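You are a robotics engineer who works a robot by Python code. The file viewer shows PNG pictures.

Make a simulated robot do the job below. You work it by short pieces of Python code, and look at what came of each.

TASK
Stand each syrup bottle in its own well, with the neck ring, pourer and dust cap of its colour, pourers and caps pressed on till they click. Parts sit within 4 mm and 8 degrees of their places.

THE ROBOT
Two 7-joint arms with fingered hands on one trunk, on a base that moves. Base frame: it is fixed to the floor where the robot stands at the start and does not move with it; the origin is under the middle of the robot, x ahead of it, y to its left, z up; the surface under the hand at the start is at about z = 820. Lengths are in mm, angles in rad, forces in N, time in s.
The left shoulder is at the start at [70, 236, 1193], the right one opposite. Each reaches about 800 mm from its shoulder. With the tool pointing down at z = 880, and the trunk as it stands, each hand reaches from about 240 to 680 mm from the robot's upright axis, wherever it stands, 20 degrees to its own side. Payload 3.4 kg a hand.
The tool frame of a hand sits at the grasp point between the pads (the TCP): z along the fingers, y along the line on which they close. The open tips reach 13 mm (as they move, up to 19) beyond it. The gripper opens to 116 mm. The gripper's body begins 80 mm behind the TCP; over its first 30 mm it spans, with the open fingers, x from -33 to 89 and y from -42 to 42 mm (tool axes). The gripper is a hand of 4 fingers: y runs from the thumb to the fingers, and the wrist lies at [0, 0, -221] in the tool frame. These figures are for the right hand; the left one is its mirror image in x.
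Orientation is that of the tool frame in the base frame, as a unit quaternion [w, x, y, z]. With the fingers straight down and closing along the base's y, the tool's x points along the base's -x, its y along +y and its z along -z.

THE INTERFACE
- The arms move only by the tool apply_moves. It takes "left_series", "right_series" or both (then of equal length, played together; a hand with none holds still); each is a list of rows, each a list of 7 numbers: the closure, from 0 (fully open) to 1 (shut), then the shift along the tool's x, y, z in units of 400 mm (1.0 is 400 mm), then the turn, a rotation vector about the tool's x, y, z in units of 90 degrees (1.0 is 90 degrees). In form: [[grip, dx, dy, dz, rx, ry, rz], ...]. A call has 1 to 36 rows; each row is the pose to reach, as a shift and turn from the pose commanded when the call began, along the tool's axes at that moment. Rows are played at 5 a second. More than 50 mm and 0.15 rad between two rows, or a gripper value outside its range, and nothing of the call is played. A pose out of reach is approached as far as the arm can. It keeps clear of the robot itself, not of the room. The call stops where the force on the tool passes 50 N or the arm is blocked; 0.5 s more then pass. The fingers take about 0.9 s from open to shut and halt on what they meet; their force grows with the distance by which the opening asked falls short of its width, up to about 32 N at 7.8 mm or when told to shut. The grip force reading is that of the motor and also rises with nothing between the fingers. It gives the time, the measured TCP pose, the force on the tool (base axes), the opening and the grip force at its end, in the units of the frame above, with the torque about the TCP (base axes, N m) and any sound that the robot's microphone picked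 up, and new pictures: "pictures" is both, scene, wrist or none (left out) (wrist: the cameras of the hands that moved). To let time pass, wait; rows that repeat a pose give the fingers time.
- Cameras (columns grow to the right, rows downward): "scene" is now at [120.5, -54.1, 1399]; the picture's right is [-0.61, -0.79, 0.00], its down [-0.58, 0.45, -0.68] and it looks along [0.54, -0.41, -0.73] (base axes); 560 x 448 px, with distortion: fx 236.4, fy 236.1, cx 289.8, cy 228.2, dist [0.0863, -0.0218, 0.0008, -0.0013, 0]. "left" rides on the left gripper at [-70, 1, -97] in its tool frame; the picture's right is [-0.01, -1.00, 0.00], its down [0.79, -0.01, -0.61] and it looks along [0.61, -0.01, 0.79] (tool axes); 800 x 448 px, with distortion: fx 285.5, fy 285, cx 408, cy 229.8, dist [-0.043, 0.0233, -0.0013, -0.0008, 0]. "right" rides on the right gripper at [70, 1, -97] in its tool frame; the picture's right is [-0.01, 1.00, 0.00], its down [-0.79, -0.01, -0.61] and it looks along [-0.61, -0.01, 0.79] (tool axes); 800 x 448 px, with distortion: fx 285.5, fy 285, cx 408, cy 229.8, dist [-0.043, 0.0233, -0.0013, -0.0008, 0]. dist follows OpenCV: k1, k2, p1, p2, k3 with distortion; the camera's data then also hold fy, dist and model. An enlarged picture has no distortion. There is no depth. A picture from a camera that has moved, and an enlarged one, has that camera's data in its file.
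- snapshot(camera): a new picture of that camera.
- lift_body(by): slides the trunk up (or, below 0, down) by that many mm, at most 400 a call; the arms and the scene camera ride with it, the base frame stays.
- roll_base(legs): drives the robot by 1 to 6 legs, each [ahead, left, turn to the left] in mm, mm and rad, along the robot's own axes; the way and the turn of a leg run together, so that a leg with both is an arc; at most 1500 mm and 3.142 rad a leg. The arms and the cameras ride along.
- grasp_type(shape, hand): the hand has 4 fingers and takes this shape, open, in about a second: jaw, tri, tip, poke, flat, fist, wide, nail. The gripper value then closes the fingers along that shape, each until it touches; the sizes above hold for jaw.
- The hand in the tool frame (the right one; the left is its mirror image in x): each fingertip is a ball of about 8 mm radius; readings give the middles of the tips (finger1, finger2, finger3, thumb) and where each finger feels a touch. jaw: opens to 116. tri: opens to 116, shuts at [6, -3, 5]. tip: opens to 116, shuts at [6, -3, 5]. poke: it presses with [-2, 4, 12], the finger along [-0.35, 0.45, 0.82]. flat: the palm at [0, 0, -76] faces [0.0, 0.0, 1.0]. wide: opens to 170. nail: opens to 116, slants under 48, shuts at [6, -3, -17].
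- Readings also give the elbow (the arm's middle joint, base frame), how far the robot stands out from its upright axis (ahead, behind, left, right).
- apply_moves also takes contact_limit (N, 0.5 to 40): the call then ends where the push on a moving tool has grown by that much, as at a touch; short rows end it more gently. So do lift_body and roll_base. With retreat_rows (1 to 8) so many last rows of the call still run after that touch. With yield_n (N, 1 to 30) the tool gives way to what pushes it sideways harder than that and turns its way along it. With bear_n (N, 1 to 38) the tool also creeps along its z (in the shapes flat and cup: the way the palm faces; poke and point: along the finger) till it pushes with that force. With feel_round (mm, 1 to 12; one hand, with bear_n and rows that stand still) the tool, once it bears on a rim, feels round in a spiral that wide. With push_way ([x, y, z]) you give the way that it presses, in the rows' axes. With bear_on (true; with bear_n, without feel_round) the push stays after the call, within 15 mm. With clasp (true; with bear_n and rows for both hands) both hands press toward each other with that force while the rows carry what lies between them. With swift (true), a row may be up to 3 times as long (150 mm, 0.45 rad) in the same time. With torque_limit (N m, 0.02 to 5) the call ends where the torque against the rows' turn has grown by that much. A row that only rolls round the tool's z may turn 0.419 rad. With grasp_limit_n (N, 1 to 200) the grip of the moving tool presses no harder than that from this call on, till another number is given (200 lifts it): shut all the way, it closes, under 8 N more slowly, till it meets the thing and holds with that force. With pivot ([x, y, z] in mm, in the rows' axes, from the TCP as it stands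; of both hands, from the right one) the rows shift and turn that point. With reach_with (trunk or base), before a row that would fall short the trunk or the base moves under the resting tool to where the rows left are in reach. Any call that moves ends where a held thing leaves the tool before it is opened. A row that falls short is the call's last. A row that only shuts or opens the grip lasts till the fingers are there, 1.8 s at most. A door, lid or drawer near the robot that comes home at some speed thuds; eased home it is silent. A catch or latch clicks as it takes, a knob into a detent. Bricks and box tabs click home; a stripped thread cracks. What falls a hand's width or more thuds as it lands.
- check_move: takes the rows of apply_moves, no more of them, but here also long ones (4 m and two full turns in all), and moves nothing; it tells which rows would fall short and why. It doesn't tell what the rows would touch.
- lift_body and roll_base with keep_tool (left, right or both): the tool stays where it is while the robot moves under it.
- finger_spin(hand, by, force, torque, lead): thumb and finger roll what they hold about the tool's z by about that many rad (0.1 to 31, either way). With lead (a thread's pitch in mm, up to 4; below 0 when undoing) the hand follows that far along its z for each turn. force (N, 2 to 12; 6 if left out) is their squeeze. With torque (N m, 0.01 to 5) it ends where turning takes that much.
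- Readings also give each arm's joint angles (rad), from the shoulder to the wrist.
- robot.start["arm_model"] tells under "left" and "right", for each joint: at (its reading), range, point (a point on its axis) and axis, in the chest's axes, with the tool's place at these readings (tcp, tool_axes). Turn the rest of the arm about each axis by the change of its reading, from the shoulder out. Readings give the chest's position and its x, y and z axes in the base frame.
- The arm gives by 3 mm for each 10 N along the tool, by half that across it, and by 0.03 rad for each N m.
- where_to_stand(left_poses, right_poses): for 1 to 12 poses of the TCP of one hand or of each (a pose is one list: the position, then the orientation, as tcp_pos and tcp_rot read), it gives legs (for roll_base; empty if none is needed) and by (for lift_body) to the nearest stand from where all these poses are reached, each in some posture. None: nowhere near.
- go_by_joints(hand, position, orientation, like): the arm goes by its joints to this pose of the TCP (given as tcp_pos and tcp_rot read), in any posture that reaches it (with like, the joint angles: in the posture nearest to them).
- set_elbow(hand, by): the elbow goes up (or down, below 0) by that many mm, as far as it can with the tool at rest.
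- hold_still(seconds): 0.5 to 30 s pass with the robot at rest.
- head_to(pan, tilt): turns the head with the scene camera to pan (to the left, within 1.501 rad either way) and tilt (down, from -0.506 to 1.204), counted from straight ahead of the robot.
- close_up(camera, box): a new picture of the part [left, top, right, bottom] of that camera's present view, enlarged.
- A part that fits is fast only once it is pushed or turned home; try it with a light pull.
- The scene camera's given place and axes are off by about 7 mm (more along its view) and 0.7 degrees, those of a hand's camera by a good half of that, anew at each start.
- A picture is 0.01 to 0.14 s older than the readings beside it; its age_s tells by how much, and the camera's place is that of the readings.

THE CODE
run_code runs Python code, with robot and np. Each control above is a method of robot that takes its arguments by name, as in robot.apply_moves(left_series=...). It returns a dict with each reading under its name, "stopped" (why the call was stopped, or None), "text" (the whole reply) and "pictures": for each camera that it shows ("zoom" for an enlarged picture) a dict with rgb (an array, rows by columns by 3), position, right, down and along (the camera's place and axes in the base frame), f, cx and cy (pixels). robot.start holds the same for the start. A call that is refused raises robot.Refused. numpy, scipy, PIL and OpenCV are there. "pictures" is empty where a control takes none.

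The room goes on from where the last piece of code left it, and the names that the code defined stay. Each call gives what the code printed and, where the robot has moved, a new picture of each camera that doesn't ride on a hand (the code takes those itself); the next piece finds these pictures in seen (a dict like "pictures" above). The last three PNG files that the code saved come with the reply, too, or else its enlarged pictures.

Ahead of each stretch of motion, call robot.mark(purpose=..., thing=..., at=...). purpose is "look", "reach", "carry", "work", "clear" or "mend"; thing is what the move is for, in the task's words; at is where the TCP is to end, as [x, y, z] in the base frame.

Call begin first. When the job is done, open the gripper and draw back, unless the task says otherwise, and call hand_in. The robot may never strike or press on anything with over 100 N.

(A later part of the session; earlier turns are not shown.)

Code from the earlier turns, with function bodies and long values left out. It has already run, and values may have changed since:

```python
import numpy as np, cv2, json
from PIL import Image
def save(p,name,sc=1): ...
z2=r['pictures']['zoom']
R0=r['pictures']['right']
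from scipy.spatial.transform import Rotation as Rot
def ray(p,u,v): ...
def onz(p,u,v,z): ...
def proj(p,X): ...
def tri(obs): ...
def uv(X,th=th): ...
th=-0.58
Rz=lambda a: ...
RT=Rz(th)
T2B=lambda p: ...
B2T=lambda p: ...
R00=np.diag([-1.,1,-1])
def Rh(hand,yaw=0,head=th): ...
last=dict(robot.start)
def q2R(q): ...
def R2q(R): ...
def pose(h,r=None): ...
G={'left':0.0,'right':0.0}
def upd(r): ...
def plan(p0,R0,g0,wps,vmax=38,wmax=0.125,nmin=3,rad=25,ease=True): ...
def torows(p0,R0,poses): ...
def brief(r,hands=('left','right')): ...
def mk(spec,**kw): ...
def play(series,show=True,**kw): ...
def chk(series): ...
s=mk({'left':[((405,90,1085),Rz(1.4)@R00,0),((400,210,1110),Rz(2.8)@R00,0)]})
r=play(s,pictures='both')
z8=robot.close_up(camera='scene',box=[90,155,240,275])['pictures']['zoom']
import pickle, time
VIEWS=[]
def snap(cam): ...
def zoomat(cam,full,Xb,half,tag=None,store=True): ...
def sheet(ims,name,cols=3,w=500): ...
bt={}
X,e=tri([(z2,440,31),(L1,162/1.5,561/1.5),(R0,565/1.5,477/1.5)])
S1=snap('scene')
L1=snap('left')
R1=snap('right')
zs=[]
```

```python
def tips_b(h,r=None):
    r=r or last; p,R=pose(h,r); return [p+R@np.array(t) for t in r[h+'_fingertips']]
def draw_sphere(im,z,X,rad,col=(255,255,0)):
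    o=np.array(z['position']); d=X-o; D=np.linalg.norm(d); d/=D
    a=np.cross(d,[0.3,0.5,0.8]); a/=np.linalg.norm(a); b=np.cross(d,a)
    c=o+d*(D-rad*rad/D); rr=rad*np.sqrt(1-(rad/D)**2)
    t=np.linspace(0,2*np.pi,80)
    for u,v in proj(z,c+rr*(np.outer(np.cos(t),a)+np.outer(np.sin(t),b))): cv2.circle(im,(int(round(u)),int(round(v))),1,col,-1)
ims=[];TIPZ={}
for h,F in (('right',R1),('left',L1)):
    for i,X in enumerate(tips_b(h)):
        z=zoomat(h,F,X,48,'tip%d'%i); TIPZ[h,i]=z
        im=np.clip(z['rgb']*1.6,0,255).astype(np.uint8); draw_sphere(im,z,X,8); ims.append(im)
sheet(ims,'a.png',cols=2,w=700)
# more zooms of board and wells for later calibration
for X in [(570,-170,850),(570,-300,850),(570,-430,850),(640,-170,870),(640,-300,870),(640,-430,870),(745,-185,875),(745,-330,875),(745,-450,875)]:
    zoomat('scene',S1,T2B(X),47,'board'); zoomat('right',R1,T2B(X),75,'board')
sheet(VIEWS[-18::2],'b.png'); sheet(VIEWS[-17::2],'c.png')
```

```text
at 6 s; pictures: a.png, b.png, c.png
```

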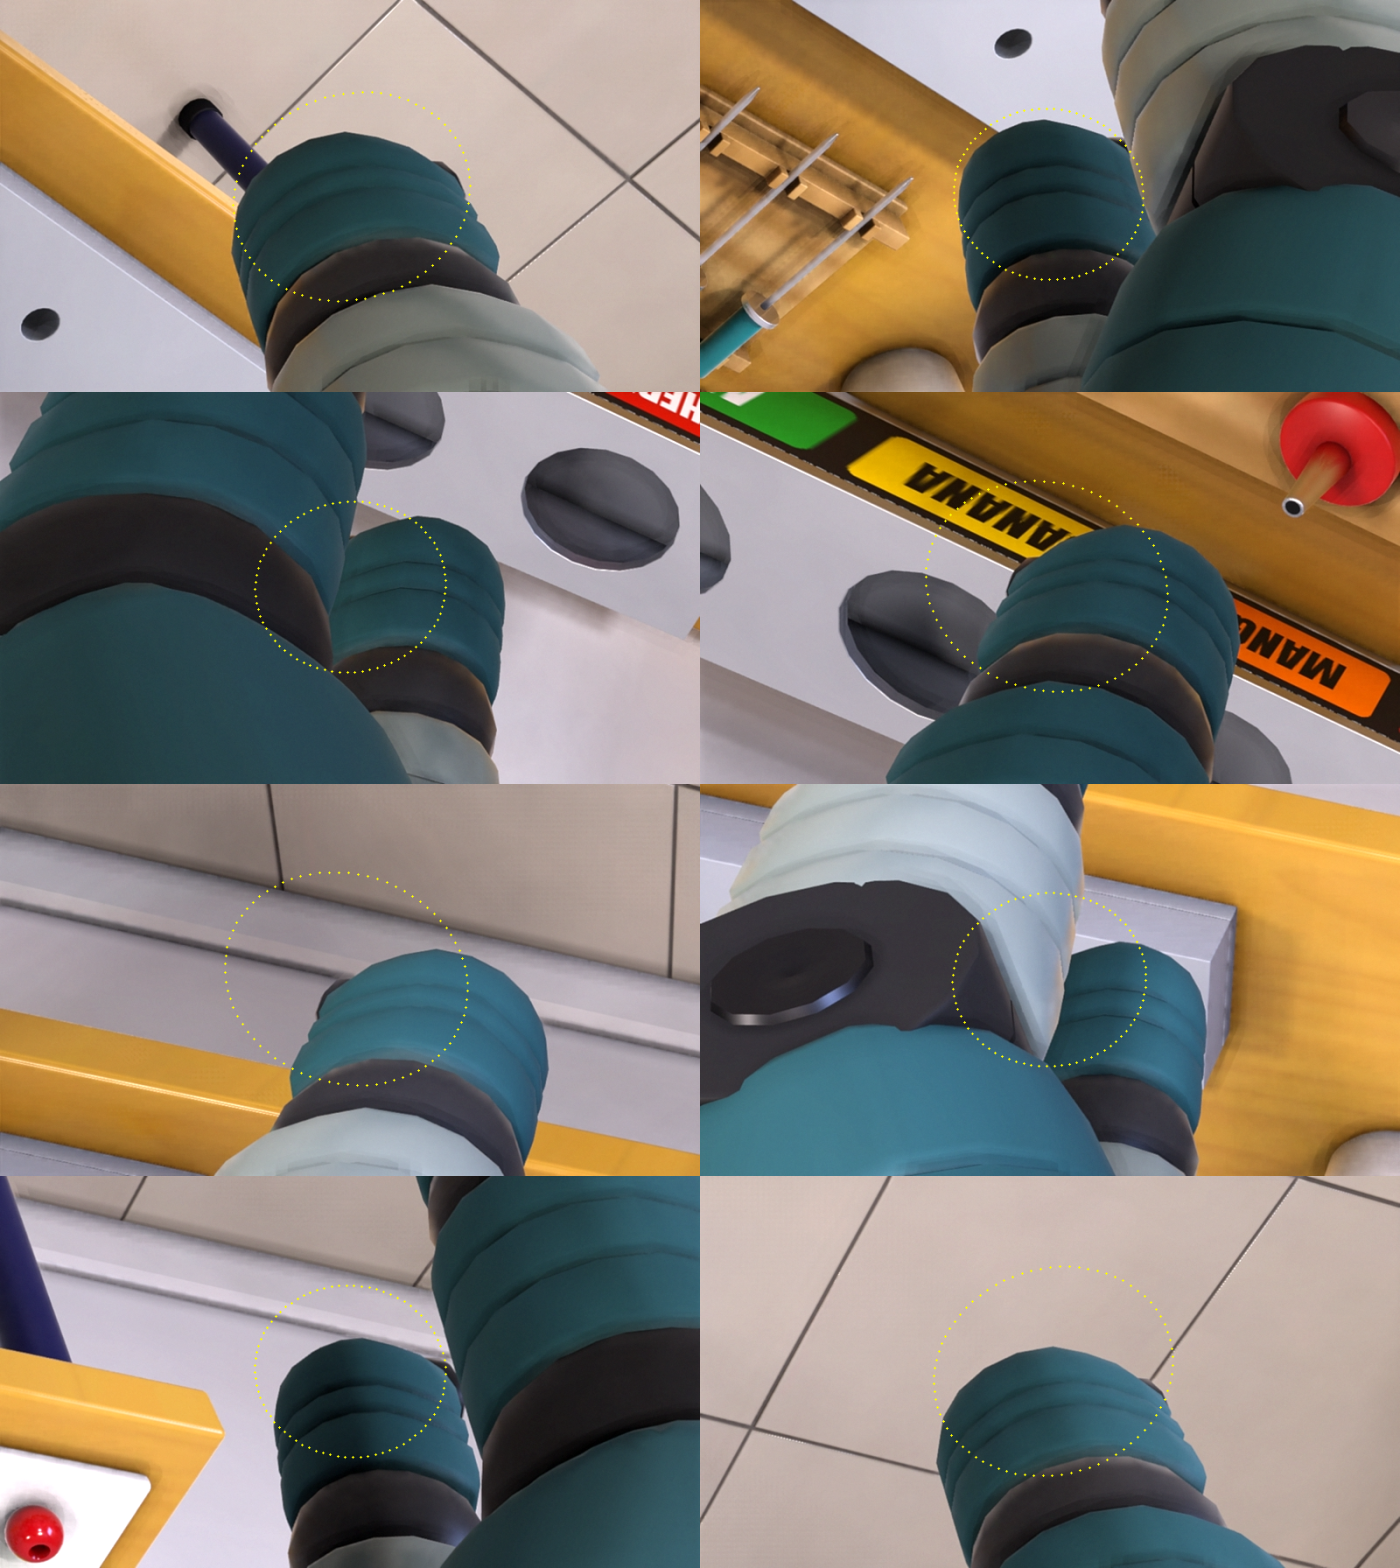

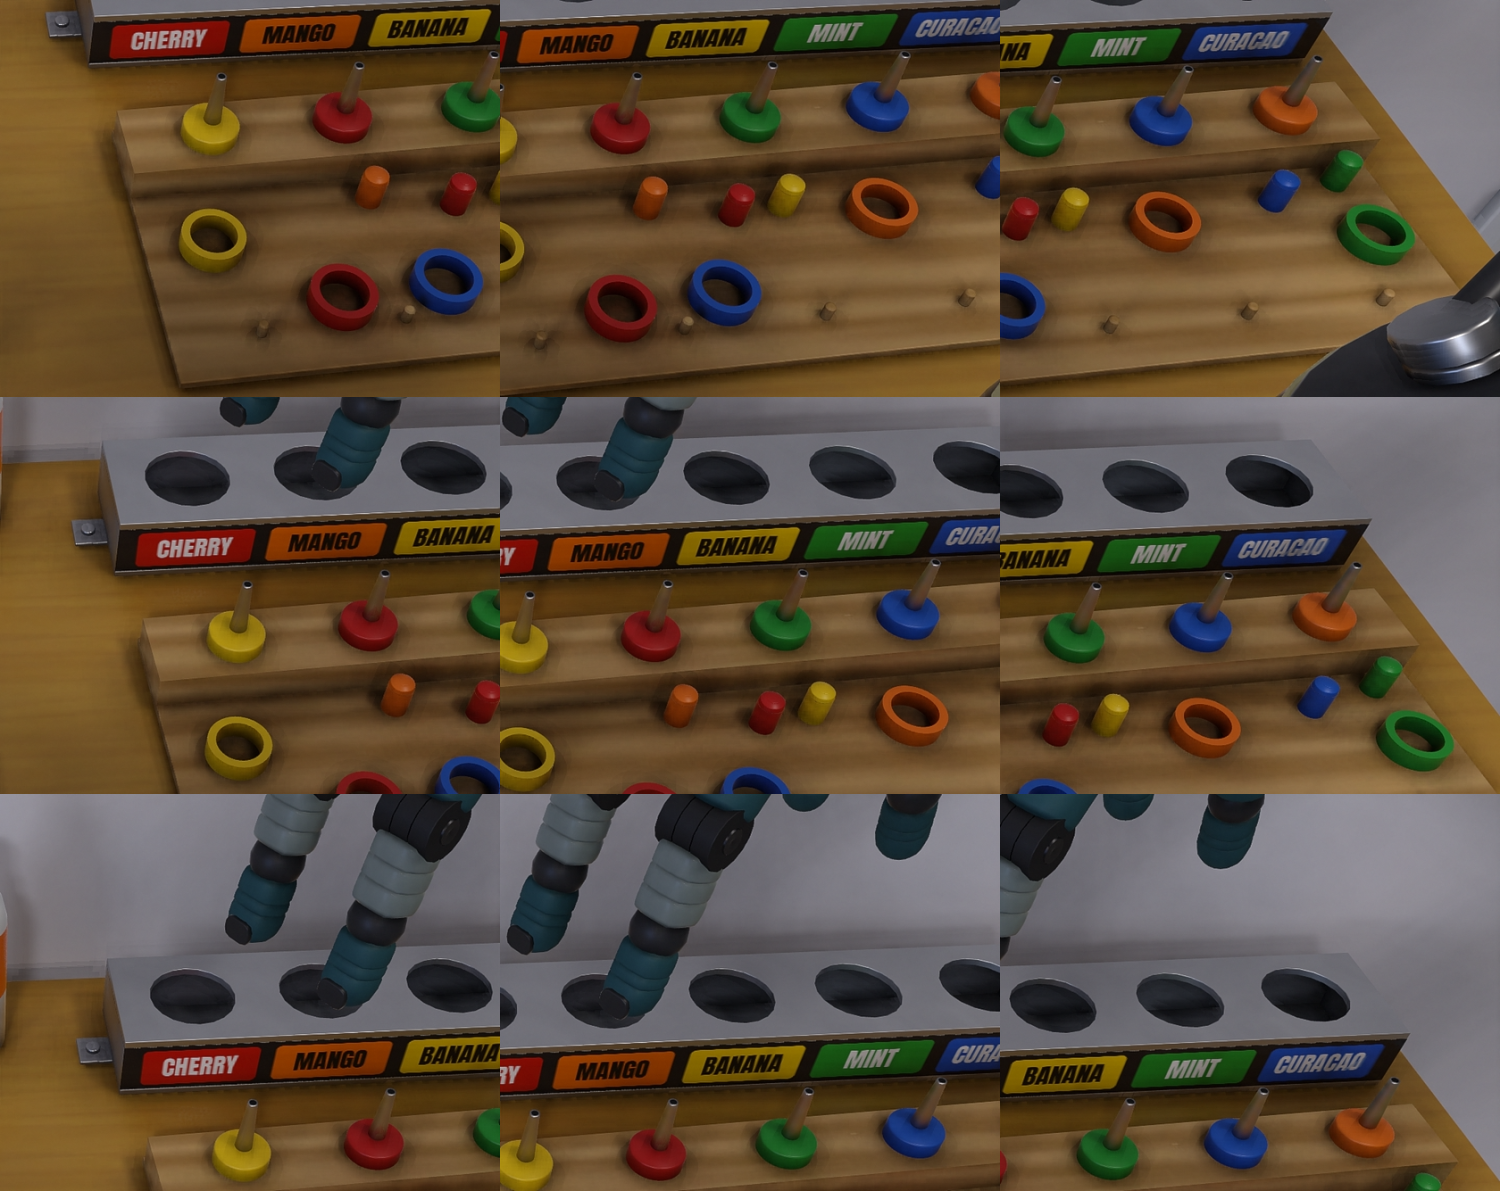

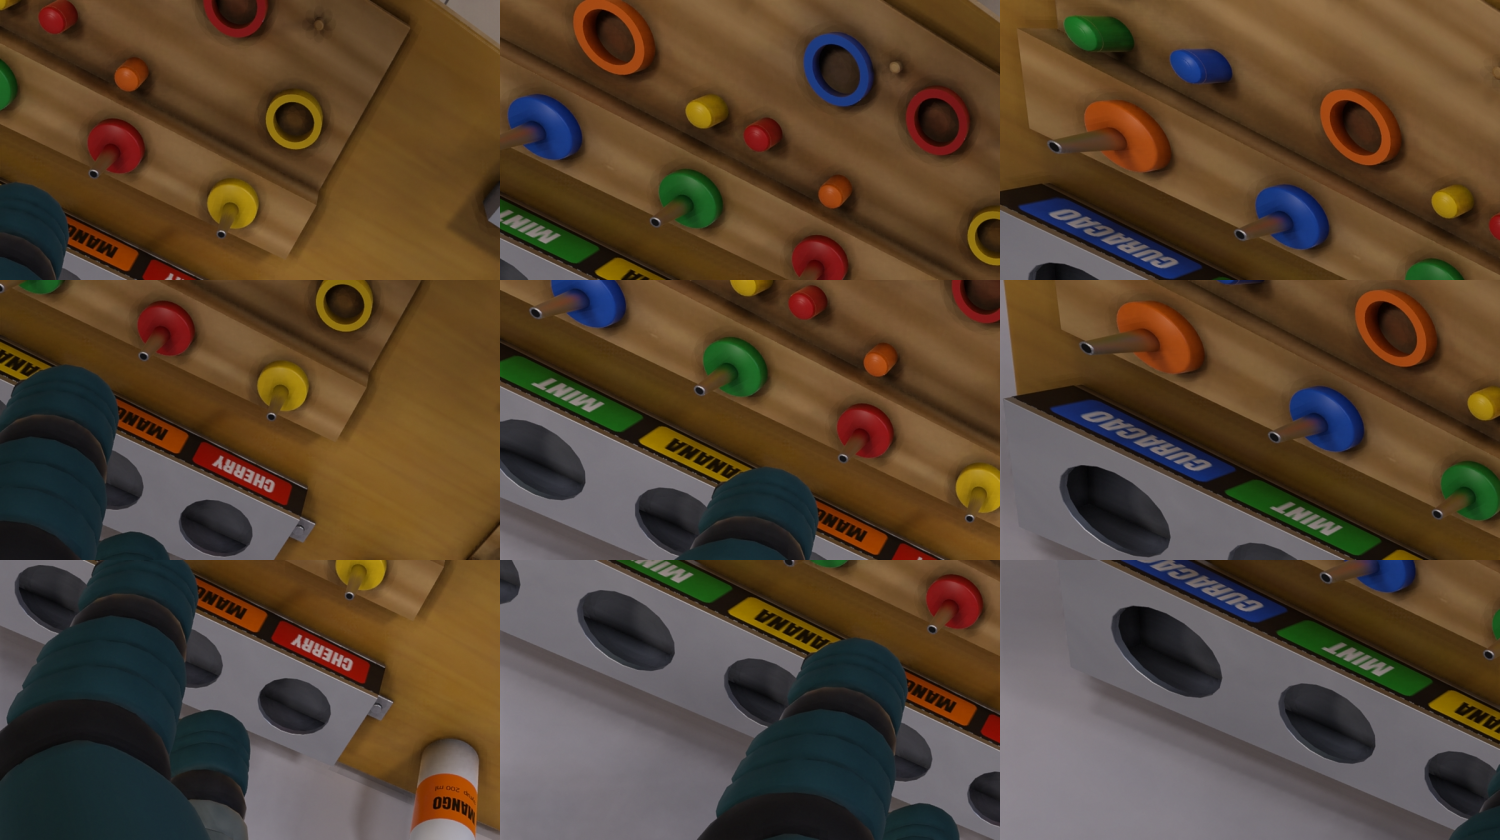

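```python
def leg_to(u,v,head=th):
    x,y,hd=last['robot x, y, heading']; tgt=T2B([u,v,0]); d=Rz(-hd)@(tgt-np.array([x,y,0])); dth=head-hd
    k=np.sinc(dth/2/np.pi); a=Rz(-dth/2)@d/k
    return [float(a[0]),float(a[1]),float(dth)]
def where():
    x,y,hd=last['robot x, y, heading']; print('base T',B2T([x,y,0]),'heading',hd,'chest',B2T(last['chest position']))
lg=leg_to(210,350); print(lg)
robot.mark(purpose='reach',thing='curacao and banana syrup bottles',at=T2B([610,560,1110]).tolist())
upd(robot.head_to(pan=0.0,tilt=0.85))
r=upd(robot.roll_base(legs=[lg])); brief(r); where()
S2=r['pictures']['scene']; save(S2,'a.png',2)
print({k:v for k,v in S2.items() if k!='rgb'})
L2=snap('left'); R2=snap('right'); sheet([L2,R2],'b.png',cols=1,w=1100)
```

```text
[304.92516183645864, 279.0934252465322, -0.586]
t 10.7 stopped: None {}
  left T [ 610.5  552.6 1111. ] z-axis [-0.002, -0.004, -1.0] F [-0.1  0.1  0.1] gap 115.8 gf 0.2 q [1.873, 1.014, -1.457, 2.021, -1.257, 1.824, 2.285]
  right T [ 502.8  -30.7 1167.1] z-axis [-0.002, 0.001, -1.0] F [-0.3  0.1  0.2] gap 116.2 gf 0.1 q [0.651, 1.984, -0.122, 2.15, -0.965, 1.829, 2.066]
base T [206.5 345.    0. ] heading -0.588 chest [ 211.4  344.4 1194.7]
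{'position': array([ 476.9,   97.4, 1396.7]), 'right': array([-0.6, -0.8,  0. ]), 'down': array([-0.6,  0.4, -0.7]), 'along': array([ 0.5, -0.4, -0.8]), 'f': 236.4, 'cx': 289.8, 'cy': 228.2, 'fy': 236.1, 'dist': array([ 0.1, -0. ,  0. , -0. ,  0. ]), 'model': 'radial', 'age_s': 0.036}
at 11 s; pictures: scene, a.png, b.png
```

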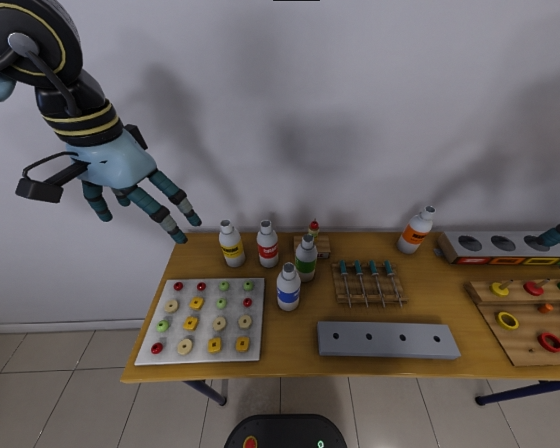

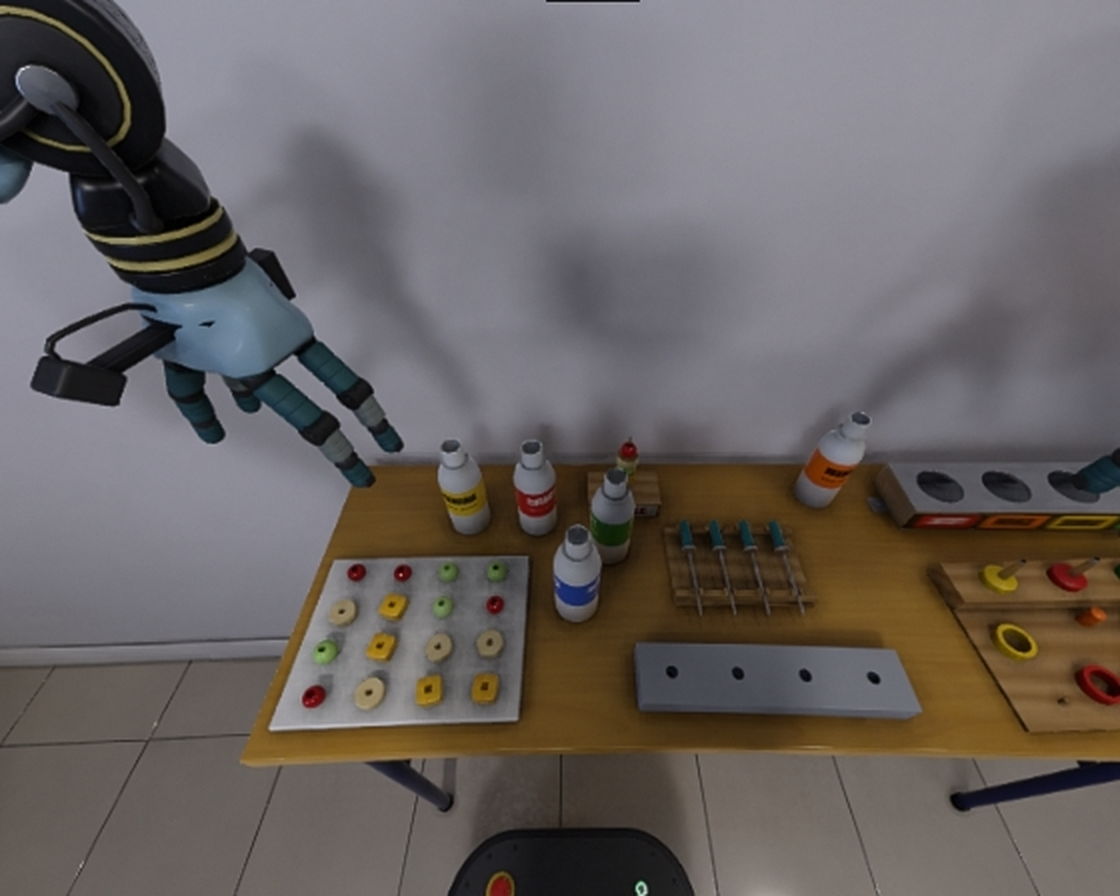

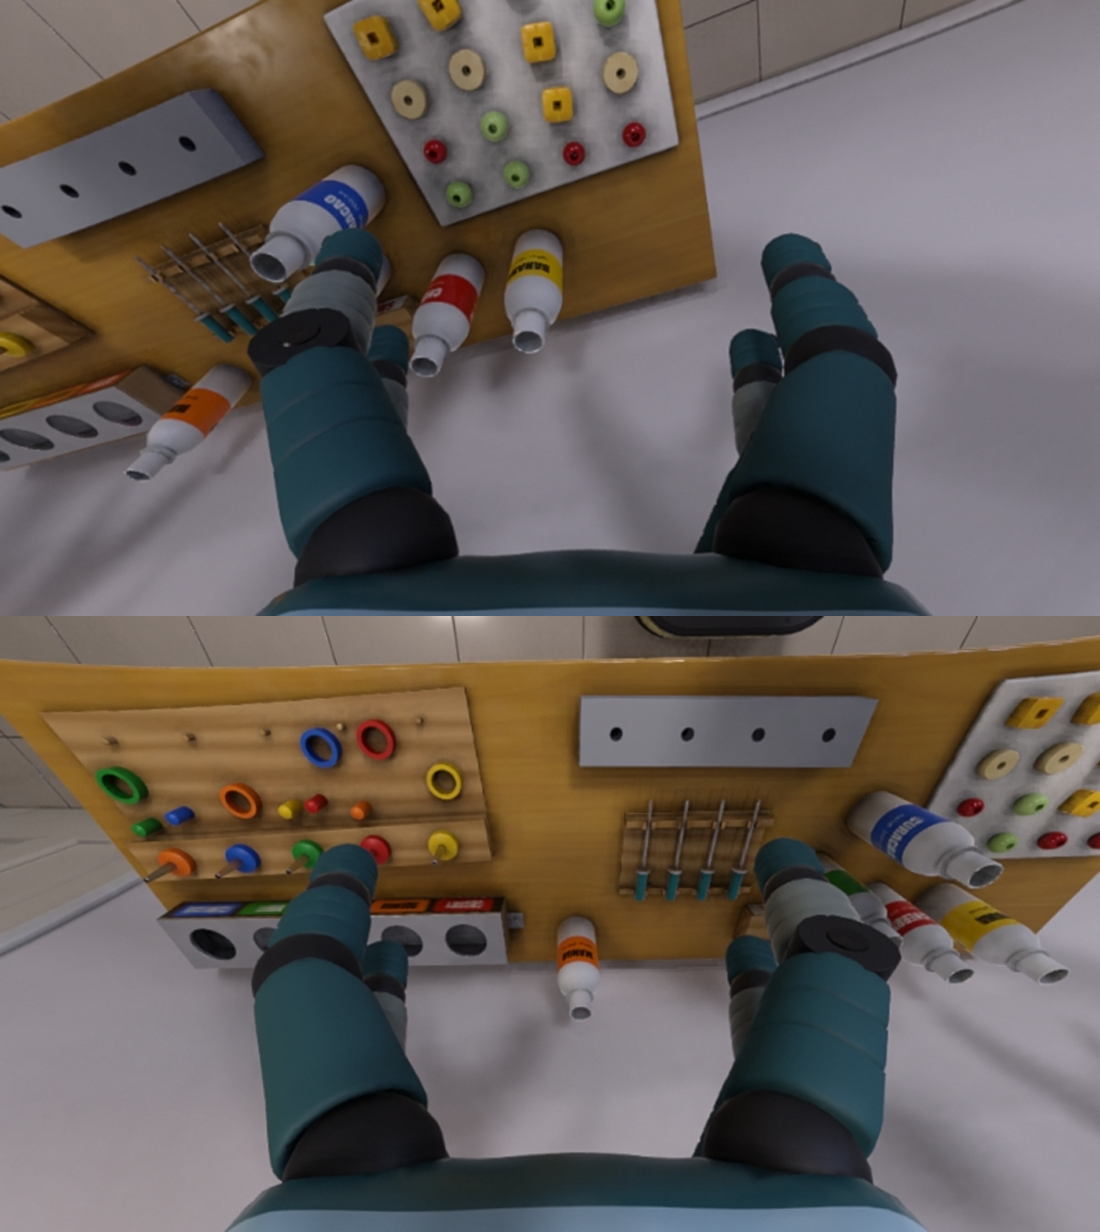

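```python
from scipy import ndimage as ndi
from scipy.optimize import least_squares
CAL={c:np.zeros(6) for c in('scene','left','right')}   # shift (mm) and turn (rad) in the camera's own axes
def fix(z,cal=None):
    c=CAL[z['cam']] if cal is None else cal
    A=np.stack([z['right'],z['down'],z['along']],1).astype(float)
    U,_,Vt=np.linalg.svd(A); A=U@Vt
    A2=A@Rot.from_rotvec(c[3:]).as_matrix()
    o=dict(z); o['position']=np.array(z['position'])+A@c[:3]; o['right'],o['down'],o['along']=A2.T
    return o
def rectify(z,Xb,half,res,N=None):
    n=int(2*half/res)+1; g=(np.arange(n)-(n-1)/2)*res
    gx,gy=np.meshgrid(g,g)
    e1=RT@np.array([0,-1.,0]); e2=RT@np.array([-1.,0,0])
    if N is not None:
        e1=e1-N*(e1@N); e1/=np.linalg.norm(e1); e2=e2-N*(e2@N)-e1*(e2@e1); e2/=np.linalg.norm(e2)
    P=Xb+gx.reshape(-1,1)*e1+gy.reshape(-1,1)*e2
    q=proj(z,P).astype(np.float32)
    im=cv2.remap(z['rgb'],q[:,0].reshape(n,n),q[:,1].reshape(n,n),cv2.INTER_CUBIC,borderMode=cv2.BORDER_REPLICATE)
    return im,(lambda x,y: Xb+(x-(n-1)/2)*res*e1+(y-(n-1)/2)*res*e2)
def circfit(z,Xb,r,search=12,rtol=0.1,pol=1,chan=None,arc=None,N=None):
    zf=fix(z); res=max(r/70,0.06); half=r*(1+rtol)+search+3
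    im,back=rectify(zf,Xb,half,res,N); n=im.shape[0]
    I=np.log(im.astype(np.float32).max(2)+12) if chan is None else chan(im.astype(np.float32))
    sg=max(1.0,0.6*np.linalg.norm(Xb-zf['position'])/z['f']/res)
    I=ndi.gaussian_filter(I,sg); Gy,Gx=np.gradient(I)
    best=(-1e9,)
    mag=np.hypot(Gx,Gy); cap=np.percentile(mag,97)+1e-9; sc=np.minimum(1,cap/(mag+1e-9))
    Gx2=ndi.gaussian_filter(Gx*sc,1);Gy2=ndi.gaussian_filter(Gy*sc,1)
    t=np.linspace(0,2*np.pi,120,endpoint=False) if arc is None else np.linspace(arc[0],arc[1],100)
    c,s=np.cos(t),np.sin(t)
    for rr in np.linspace(r*(1-rtol),r*(1+rtol),9)/res:
        k=int(rr)+2; Kx=np.zeros((2*k+1,2*k+1),np.float32);Ky=Kx.copy()
        ix=np.round(k+rr*c).astype(int); iy=np.round(k+rr*s).astype(int)
        np.add.at(Kx,(iy,ix),c); np.add.at(Ky,(iy,ix),s)
        S=pol*(cv2.filter2D(Gx2.astype(np.float32),-1,Kx)+cv2.filter2D(Gy2.astype(np.float32),-1,Ky))
        m=int(search/res); c0=n//2; W=S[c0-m:c0+m+1,c0-m:c0+m+1]; j=np.unravel_index(W.argmax(),W.shape)
        if W[j]>best[0]: best=(W[j],c0-m+j[1],c0-m+j[0],rr)
    _,x,y,rr=best
    for wd in (max(4,2*sg),max(2.5,1.3*sg)):
        d=np.linspace(-wd,wd,25); X=x+np.outer(c,rr+d); Y=y+np.outer(s,rr+d)
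        g=pol*(ndi.map_coordinates(Gx,[Y,X],order=1)*c[:,None]+ndi.map_coordinates(Gy,[Y,X],order=1)*s[:,None])
        j=g.argmax(1); gm=g.max(1); ok=(j>0)&(j<24)&(gm>0.2*np.median(gm[gm>0]))
        px=X[np.arange(len(t)),j][ok]; py=Y[np.arange(len(t)),j][ok]
        if ok.sum()<10: break
        f=least_squares(lambda a: np.hypot(px-a[0],py-a[1])-a[2],[x,y,rr],loss='cauchy',f_scale=0.8); x,y,rr=f.x
    inl=(np.abs(np.hypot(px-x,py-y)-rr)<max(1.5,0.6*sg)).sum()/len(t)
    C=back(x,y); uvp=proj(zf,C)[0]
    vis=im.copy()
    for a in t[::4]: cv2.circle(vis,(int(round(x+rr*np.cos(a))),int(round(y+rr*np.sin(a)))),1,(0,255,255),-1)
    k=int(rr*1.7); vis=cv2.getRectSubPix(vis,(2*k,2*k),(float(x),float(y)))
    return dict(C=C,uv=uvp,r=rr*res,q=inl,vis=cv2.resize(vis,(200,200)),rd=rr*res/abs((C-zf['position'])@np.array([0,0,1.])))
FEAT={}
for nm,p in bt.items(): FEAT['mouth_'+nm]=[np.array([p[0],p[1],978.]),11.3]
k=1.375
for nm,(a,b) in dict(green=(119,784),orange=(239,800),blue=(320,747),red=(375,738),yellow=(444,780)).items(): FEAT['ring_'+nm]=[B2T(onz(R2,a/k,(b-616)/k,845)),15.5]
for nm,(a,b) in dict(orange=(147,880),blue=(217,875),green=(289,871),yellow=(435,862)).items(): FEAT['spout_'+nm]=[B2T(onz(R2,a/k,(b-616)/k,900)),1.9]
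FEAT['spout_red']=[(FEAT['spout_green'][0]+FEAT['spout_yellow'][0])/2,1.9]
w1=B2T(onz(R2,465/k,(940-616)/k,878)); w5=B2T(onz(R2,212/k,(943-616)/k,878))
for i,nm in enumerate(['cherry','mango','banana','mint','curacao']): FEAT['well_'+nm]=[w1+(w5-w1)*i/4,29]
for i,(a,b) in enumerate([(616,734),(687,735),(758,735),(829,735)]): FEAT['hole%d'%i]=[B2T(onz(R2,a/k,(b-616)/k,850)),6]
for n,f in FEAT.items(): print(n,f)
def inview(z,Xb,m):
    zf=fix(z)
    if (Xb-zf['position'])@zf['along']<30: return False
    u,v=proj(zf,Xb)[0]; H,W=z['rgb'].shape[:2]; return m<u<W-m and m<v<H-m
def label(im,t):
    im=im.copy(); cv2.putText(im,t,(2,12),cv2.FONT_HERSHEY_SIMPLEX,0.42,(255,255,255),1,cv2.LINE_AA); return im
CAND=[]
def survey(cam,names,search=14,full=None):
    full=full or snap(cam); out=[]
    for n in names:
        X=T2B(FEAT[n][0]); r=FEAT[n][1]
        if not inview(full,X,10): continue
        dist=(X-full['position'])@full['along']
        half=max(47 if cam=='scene' else 48,(r+search+6)/dist*full['f']*(1.3 if cam=='scene' else 1.4))
        z=zoomat(cam,fix(full),X,min(half,270),n)
        try: f=circfit(z,X,r,search=search,rtol=0.12 if r>3 else 0.3)
        except Exception as e: print(n,'fail',e); continue
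        f.update(z=z,name=n,cam=cam,station=z['station'],id=len(CAND)); CAND.append(f); out.append(f)
    return out
def show(fs,name='a.png',cols=8):
    sheet([label(f['vis'],'%d %s %s %.2f'%(f['id'],f['cam'][0],f['name'][:12],f['q'])) for f in fs],name,cols=cols,w=200)
t0=time.time()
fs=survey('scene',list(FEAT))+survey('right',list(FEAT))+survey('left',list(FEAT))
show(fs); print(time.time()-t0)
```

```text
mouth_banana [array([716.1, 486.1, 978. ]), 11.3]
mouth_cherry [array([717.6, 394.4, 978. ]), 11.3]
mouth_curacao [array([601.4, 346.2, 978. ]), 11.3]
mouth_mint [array([691. , 308.5, 978. ]), 11.3]
mouth_mango [array([766.5,  -7.1, 978. ]), 11.3]
ring_green [array([ 545.5, -492.8,  845. ]), 15.5]
ring_orange [array([ 563.1, -377.4,  845. ]), 15.5]
ring_blue [array([ 512.5, -268.6,  845. ]), 15.5]
ring_red [array([ 505.7, -210.9,  845. ]), 15.5]
ring_yellow [array([ 547.6, -150.6,  845. ]), 15.5]
spout_orange [array([ 629.3, -474.5,  900. ]), 1.9]
spout_blue [array([ 624.3, -396.5,  900. ]), 1.9]
spout_green [array([ 621.1, -317. ,  900. ]), 1.9]
spout_yellow [array([ 614.1, -159.7,  900. ]), 1.9]
spout_red [array([ 617.6, -238.3,  900. ]), 1.9]
well_cherry [array([ 734.1, -152.8,  878. ]), 29]
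well_mango [array([ 734. , -234.7,  878. ]), 29]
well_banana [array([ 733.9, -316.6,  878. ]), 29]
well_mint [array([ 733.7, -398.5,  878. ]), 29]
well_curacao [array([ 733.6, -480.4,  878. ]), 29]
hole0 [array([506.1,  25.1, 850. ]), 6]
hole1 [array([507.8,  94. , 850. ]), 6]
hole2 [array([508.5, 163.3, 850. ]), 6]
hole3 [array([509.3, 233. , 850. ]), 6]
92.29286432266235
at 11 s; pictures: a.png
```

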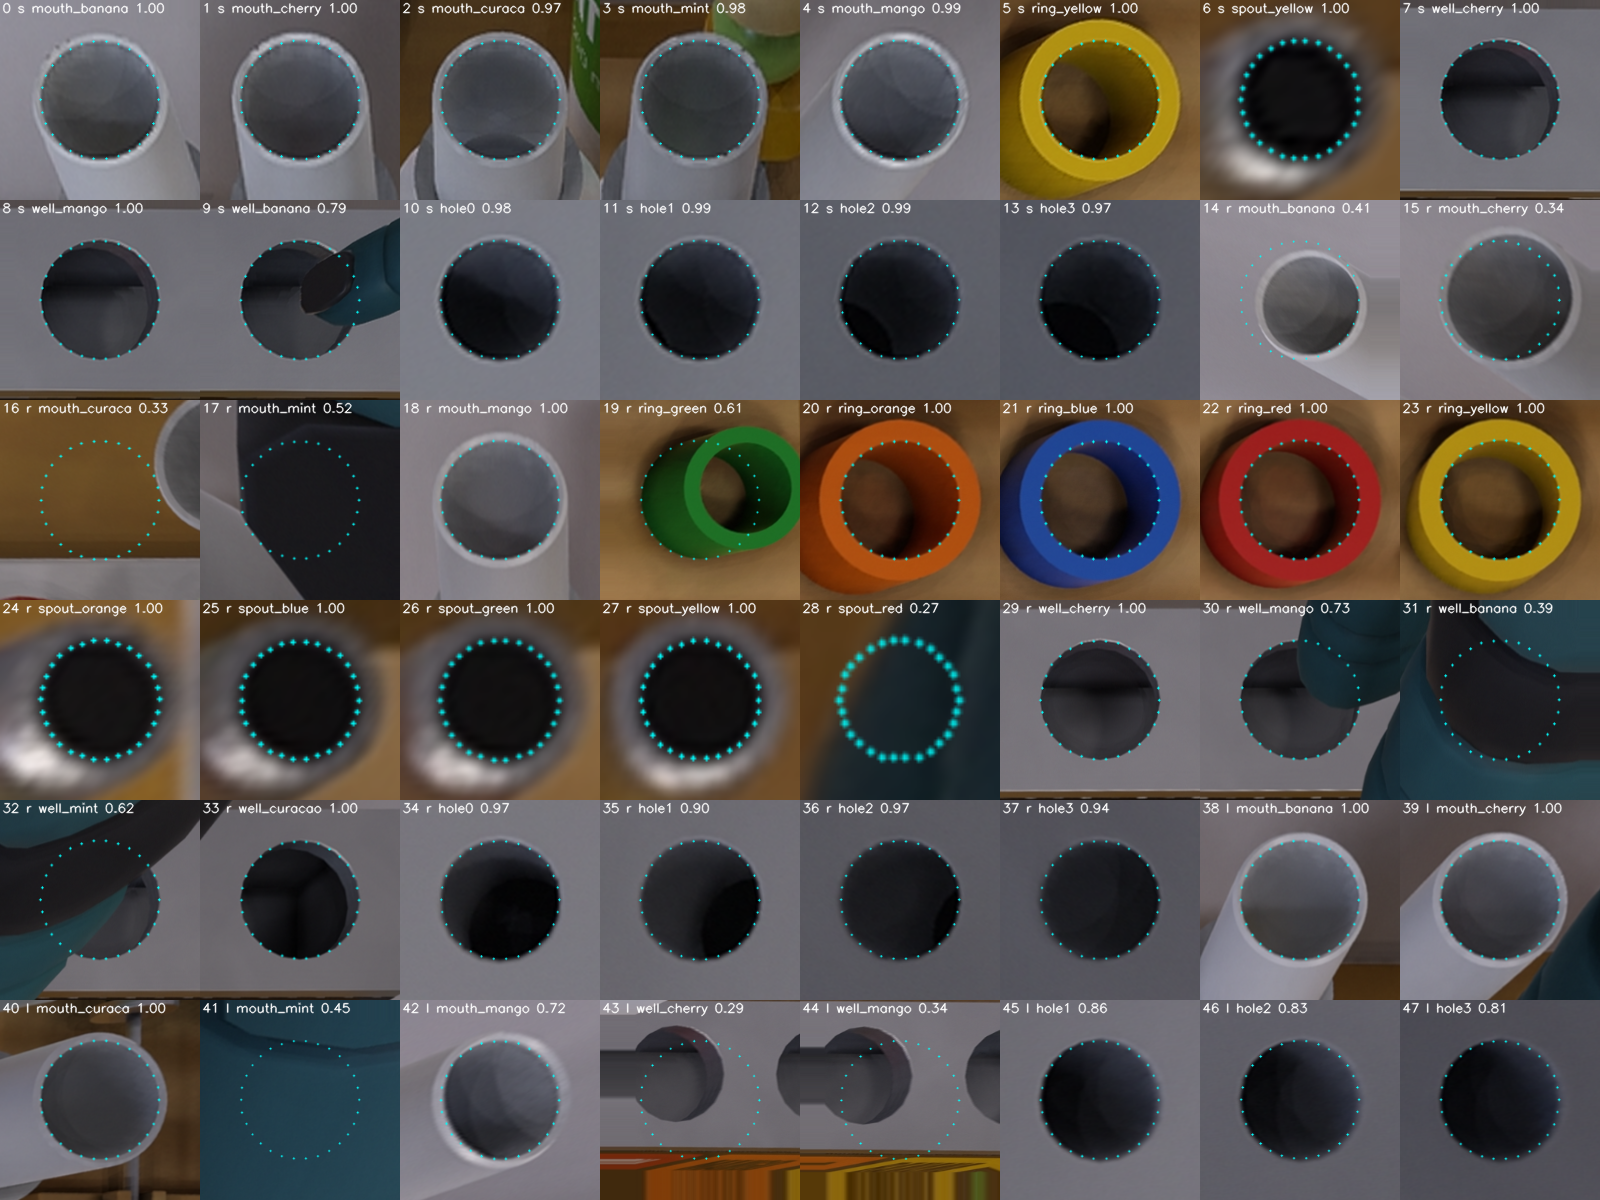

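```python
OBS=[f for f in CAND if f['q']>0.7]
old=[z for z in VIEWS if z['station']<7 and not z['tag'].startswith('tip')]
new=[]
for cam in('scene','right','left'):
    for n in FEAT:
        X=T2B(FEAT[n][0]); c=[z for z in old if z['cam']==cam and inview(z,X,35)]
        if not c: continue
        z=min(c,key=lambda z: np.linalg.norm(proj(z,X)[0]-np.array(z['rgb'].shape[1::-1])/2))
        try: f=circfit(z,X,FEAT[n][1],search=16,rtol=0.12 if FEAT[n][1]>3 else 0.3)
        except Exception as e: continue
        f.update(z=z,name=n,cam=cam,station=z['station'],id=len(CAND)); CAND.append(f); new.append(f)
show(new)
```

```text
at 11 s; pictures: a.png
```

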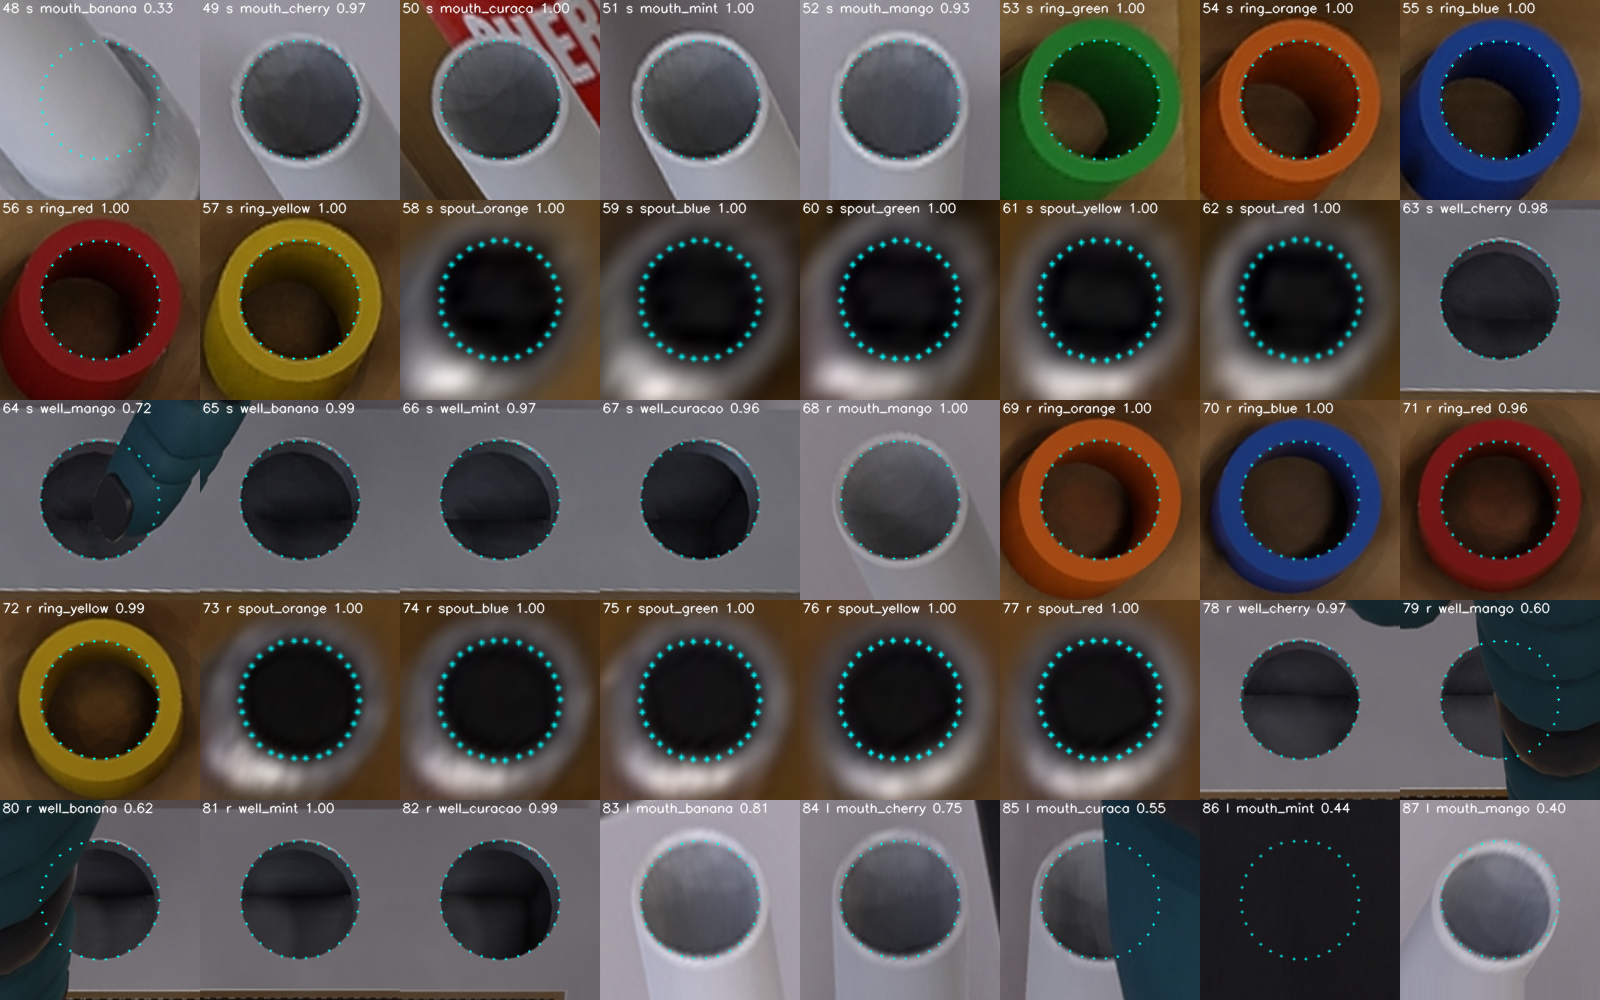

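```python
OBS+=[f for f in new if f['q']>0.7]
STANDS=[0.0,8.0]   # times at which a new stand begins
def stand_of(t): return int(np.searchsorted(STANDS,t,side='right')-1)
GR={}
def grp(n): return n.split('_')[0].rstrip('0123456789')
STERR={}
def BA(obs,verbose=True,sp=(3.,0.006),vp=(0.5,0.002),zfix=None):
    names=sorted({f['name'] for f in obs}); groups=sorted({grp(n) for n in names})
    cams=['scene','left','right']; vs=sorted({(f['cam'],f['station']) for f in obs}); cur=len(STANDS)-1
    sts=sorted({stand_of(f['station']) for f in obs}-{cur})
    o_f=18; o_g=o_f+2*len(names); o_v=o_g+2*len(groups); o_s=o_v+6*len(vs); n=o_s+3*len(sts)
    x0=np.zeros(n)
    for i,c in enumerate(cams): x0[6*i:6*i+6]=CAL[c]
    for i,nm in enumerate(names): x0[o_f+2*i:o_f+2*i+2]=FEAT[nm][0][:2]
    for i,g in enumerate(groups):
        m=[FEAT[nm] for nm in names if grp(nm)==g]; x0[o_g+2*i]=np.mean([a[0][2] for a in m]); x0[o_g+2*i+1]=np.mean([a[1] for a in m])
    ci=np.array([cams.index(f['cam']) for f in obs]); fi=np.array([names.index(f['name']) for f in obs]); gi=np.array([groups.index(grp(f['name'])) for f in obs])
    vi=np.array([vs.index((f['cam'],f['station'])) for f in obs]); si=np.array([(sts+[cur]).index(stand_of(f['station'])) for f in obs])
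    P=np.array([f['z']['position'] for f in obs]); A=np.array([np.stack([f['z']['right'],f['z']['down'],f['z']['along']],1) for f in obs]); U,_,Vt=np.linalg.svd(A); A=U@Vt
    D=np.array([[(f['uv'][0]-f['z']['cx'])/f['z']['f'],(f['uv'][1]-f['z']['cy'])/f['z']['f'],1] for f in obs]); D/=np.linalg.norm(D,axis=1)[:,None]
    BP=np.array([list(f['z']['rd']['robot x, y, heading'][:2])+[0] for f in obs]); rd=np.array([f['rd'] for f in obs]); qq=np.array([f['q'] for f in obs])
    def model(x):
        c=x[:18].reshape(3,6)[ci]+x[o_v:o_s].reshape(-1,6)[vi]
        Pp=P+np.einsum('nij,nj->ni',A,c[:,:3]); Dd=np.einsum('nij,nj->ni',A,Rot.from_rotvec(c[:,3:]).apply(D))
        s=np.vstack([x[o_s:].reshape(-1,3),np.zeros((1,3))])[si]; Rs=Rot.from_rotvec(np.c_[0*s[:,:2],s[:,2]])
        Pp=Rs.apply(Pp-BP)+BP+np.c_[s[:,:2],0*s[:,0]]; Dd=Rs.apply(Dd)
        g=x[o_g:o_v].reshape(-1,2)[gi]; X=np.c_[x[o_f:o_g].reshape(-1,2)[fi],g[:,0]]@RT.T
        V=X-Pp; dist=np.linalg.norm(V,axis=1); e=V-Dd*np.sum(V*Dd,1)[:,None]
        er=rd*np.abs(V[:,2])-g[:,1]
        return e,dist,er,g[:,1]
    def res(x):
        e,dist,er,rr=model(x); sg=(0.08+dist*0.0004)/qq**3
        pr=[x[0:3]/6,x[3:6]/0.01,x[6:9]/3.5,x[9:12]/0.007,x[12:15]/3.5,x[15:18]/0.007]
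        v=x[o_v:o_s].reshape(-1,6); s=x[o_s:].reshape(-1,3)
        ex=[np.array([(x[o_g+2*groups.index(g)]-zz)/sz]) for g,(zz,sz) in (zfix or {}).items() if g in groups]
        return np.concatenate([(e/sg[:,None]).ravel(),er/(0.1+0.004*rr+dist*0.0002)*qq**3]+pr+[(v[:,:3]/vp[0]).ravel(),(v[:,3:]/vp[1]).ravel(),(s[:,:2]/sp[0]).ravel(),s[:,2]/sp[1]]+ex)
    xs=np.ones(n); xs[:18]=np.tile([1,1,1,.002,.002,.002],3); xs[o_v:o_s]=np.tile([1,1,1,.002,.002,.002],len(vs)); xs[o_s:]=np.tile([1,1,.002],len(sts))
    f=least_squares(res,x0,loss='soft_l1',f_scale=2,x_scale=xs); x=f.x
    sd=np.sqrt(np.diag(np.linalg.pinv(f.jac.T@f.jac)))
    for i,c in enumerate(cams): CAL[c]=x[6*i:6*i+6].copy()
    for i,g in enumerate(groups): GR[g]=x[o_g+2*i:o_g+2*i+2].copy()
    for i,nm in enumerate(names): FEAT[nm]=[np.r_[x[o_f+2*i:o_f+2*i+2],GR[grp(nm)][0]],GR[grp(nm)][1]]
    e,dist,er,_=model(x); en=np.linalg.norm(e,axis=1)
    VERR.clear(); VERR.update({v:x[o_v+6*i:o_v+6*i+6] for i,v in enumerate(vs)})
    if verbose:
        for i,c in enumerate(cams): print(c,CAL[c][:3],CAL[c][3:]*1000,'sd',sd[6*i:6*i+3],sd[6*i+3:6*i+6]*1000)
        print({g:(np.round(GR[g],2).tolist(),round(sd[o_g+2*i],1)) for i,g in enumerate(groups)})
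        for i,s in enumerate(sts): print('stand',s,x[o_s+3*i:o_s+3*i+3]*[1,1,1000],'sd',sd[o_s+3*i:o_s+3*i+3]*[1,1,1000])
        for i,v in enumerate(vs):
            if verbose>1 or v[1]==last['t']: print(v,x[o_v+6*i:o_v+6*i+6]*[1,1,1,1000,1000,1000],'n',(vi==i).sum(),'rms %.2f'%np.sqrt(np.mean(en[vi==i]**2)))
        print('rms %.2f'%np.sqrt(np.mean(en**2)),'worst',[(obs[j]['id'],obs[j]['name'],round(en[j],1)) for j in np.argsort(-en)[:4]])
    return {nm:sd[o_f+2*i:o_f+2*i+2] for i,nm in enumerate(names)}
VERR={}
sd=BA(OBS,2)
for n,f in FEAT.items(): print(n,f[0],sd.get(n))
```

```text
scene [0.9 5.4 8.3] [-2.1 11.  -2.7] sd [1.8 2.4 2.4] [2.8 3.  3.3]
left [ 0.2 -1.8 -2.5] [ 2.3 -2.5 -3.4] sd [2.6 2.4 2.5] [2.6 3.4 3.6]
right [-2.1  1.  -2.1] [2.7 1.3 4.4] sd [2.5 2.3 2.4] [2.7 3.  3.5]
{'hole': ([848.16, 6.26], np.float64(3.5)), 'mouth': ([973.26, 10.94], np.float64(3.1)), 'ring': ([836.64, 13.12], np.float64(3.7)), 'spout': ([894.46, 1.85], np.float64(3.4)), 'well': ([863.94, 27.2], np.float64(3.6))}
stand 0 [ 0.2 -1.  -0.2] sd [2.1 1.6 1.9]
('left', 6.2) [-0.1  0.  -0.  -0.1 -1.2  0.6] n 2 rms 0.17
('left', 10.7) [ 0.1 -0.  -0.   0.3  0.9 -0.9] n 7 rms 0.09
('right', 6.2) [ 0.   0.   0.1  0.2  0.3 -0.6] n 13 rms 0.03
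('right', 10.7) [-0.1  0.  -0.1  0.  -0.2  0.9] n 16 rms 0.06
('scene', 6.2) [-0.   0.1  0.  -0.2 -0.1 -0.3] n 19 rms 0.07
('scene', 10.7) [ 0.1 -0.   0.   0.1  0.5  0.2] n 14 rms 0.08
rms 0.07 worst [(84, 'mouth_cherry', np.float64(0.2)), (4, 'mouth_mango', np.float64(0.2)), (42, 'mouth_mango', np.float64(0.2)), (9, 'well_banana', np.float64(0.2))]
mouth_banana [724.6 482.  973.3] [2.8 2.5]
mouth_cherry [721.9 388.2 973.3] [2.7 2.2]
mouth_curacao [600.9 335.7 973.3] [2.2 2. ]
mouth_mint [676.9 291.3 973.3] [2.5 2.1]
mouth_mango [765.6 -13.3 973.3] [3.1 2.9]
ring_green [ 547.2 -506.5  836.6] [3.7 5.4]
ring_orange [ 565.2 -388.1  836.6] [3.3 4.7]
ring_blue [ 513.4 -276.8  836.6] [2.9 3.9]
ring_red [ 507.2 -217.3  836.6] [2.8 3.6]
ring_yellow [ 550.3 -155.3  836.6] [2.7 3.3]
spout_orange [ 629.5 -484.1  894.5] [3.7 5.3]
spout_blue [ 626.1 -404.3  894.5] [3.5 4.8]
spout_green [ 622.8 -324.5  894.5] [3.3 4.3]
spout_yellow [ 616.1 -164.8  894.5] [2.9 3.4]
spout_red [ 619.4 -244.7  894.5] [3.1 3.8]
well_cherry [ 745.1 -158.3  863.9] [3.4 3.5]
well_mango [ 744.8 -243.2  863.9] [3.6 4. ]
well_banana [ 744.5 -328.1  863.9] [3.8 4.5]
well_mint [ 744.3 -413.1  863.9] [4. 5.]
well_curacao [ 744.1 -498.   863.9] [4.2 5.6]
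hole0 [505.4  24.9 848.2] [2.3 2.4]
hole1 [506.7  94.9 848.2] [2.2 2.2]
hole2 [508.2 164.9 848.2] [2.1 2. ]
hole3 [509.6 235.  848.2] [2.1 1.9]
at 11 s; pictures: none, as the robot has not moved
```

```python
def sideview(z,Xb,h0,h1,half,res=0.2,grid=10,gain=1.3,ax=None):
    """picture warped to the upright plane through Xb that faces the camera"""
    zf=fix(z); ax=np.array([0,0,1.]) if ax is None else ax
    d=Xb-zf['position']; d=d-ax*(d@ax); d/=np.linalg.norm(d); e1=np.cross(d,ax)
    xs=np.arange(-half,half+1e-6,res); hs=np.arange(h1,h0-1e-6,-res); gx,gh=np.meshgrid(xs,hs)
    P=Xb+gx.reshape(-1,1)*e1+gh.reshape(-1,1)*ax; q=proj(zf,P).astype(np.float32)
    im=cv2.remap(z['rgb'],q[:,0].reshape(gx.shape),q[:,1].reshape(gx.shape),cv2.INTER_CUBIC)
    raw=im.copy(); im=np.clip(im*gain,0,255).astype(np.uint8)
    if grid:
        for h in np.arange(np.ceil(h0/grid)*grid,h1,grid):
            y=int(round((h1-h)/res)); cv2.line(im,(0,y),(12,y),(0,255,255),1); cv2.putText(im,'%d'%h,(14,y+4),cv2.FONT_HERSHEY_SIMPLEX,0.4,(0,255,255),1)
            for x in np.arange(-(half//5)*5,half,5): cv2.circle(im,(int(round((x+half)/res)),y),1,(255,0,0) if abs(x)<1e-6 else (0,255,255),-1)
    return im,raw,e1
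def drawcirc(im,z,Xb,r,col=(0,255,255),N=None,n=90):
    t=np.linspace(0,2*np.pi,n,endpoint=False); N=np.array([0,0,1.]) if N is None else N
    a=np.cross(N,[1,0.1,0]); a/=np.linalg.norm(a); b=np.cross(N,a)
    for u,v in proj(fix(z),Xb+r*(np.outer(np.cos(t),a)+np.outer(np.sin(t),b))):
        if abs(u)<5000 and abs(v)<5000: cv2.circle(im,(int(round(u)),int(round(v))),1,col,-1)
L2=snap('left');R2=snap('right');S2=snap('scene')
Xm=T2B(FEAT['mouth_mango'][0]); Xb_=T2B(FEAT['mouth_banana'][0]); Xc=T2B(FEAT['mouth_curacao'][0])
za=zoomat('right',fix(R2),Xm-[0,0,75],62,'prof'); zb=zoomat('left',fix(L2),Xb_-[0,0,70],75,'prof'); zc=zoomat('right',fix(R2),Xc-[0,0,65],75,'prof')
ims=[sideview(z,X,-185,15,40)[0] for z,X in((za,Xm),(zb,Xb_),(zc,Xc))]
Image.fromarray(np.hstack(ims)).save('a.png')
```

```text
at 11 s; pictures: a.png
```

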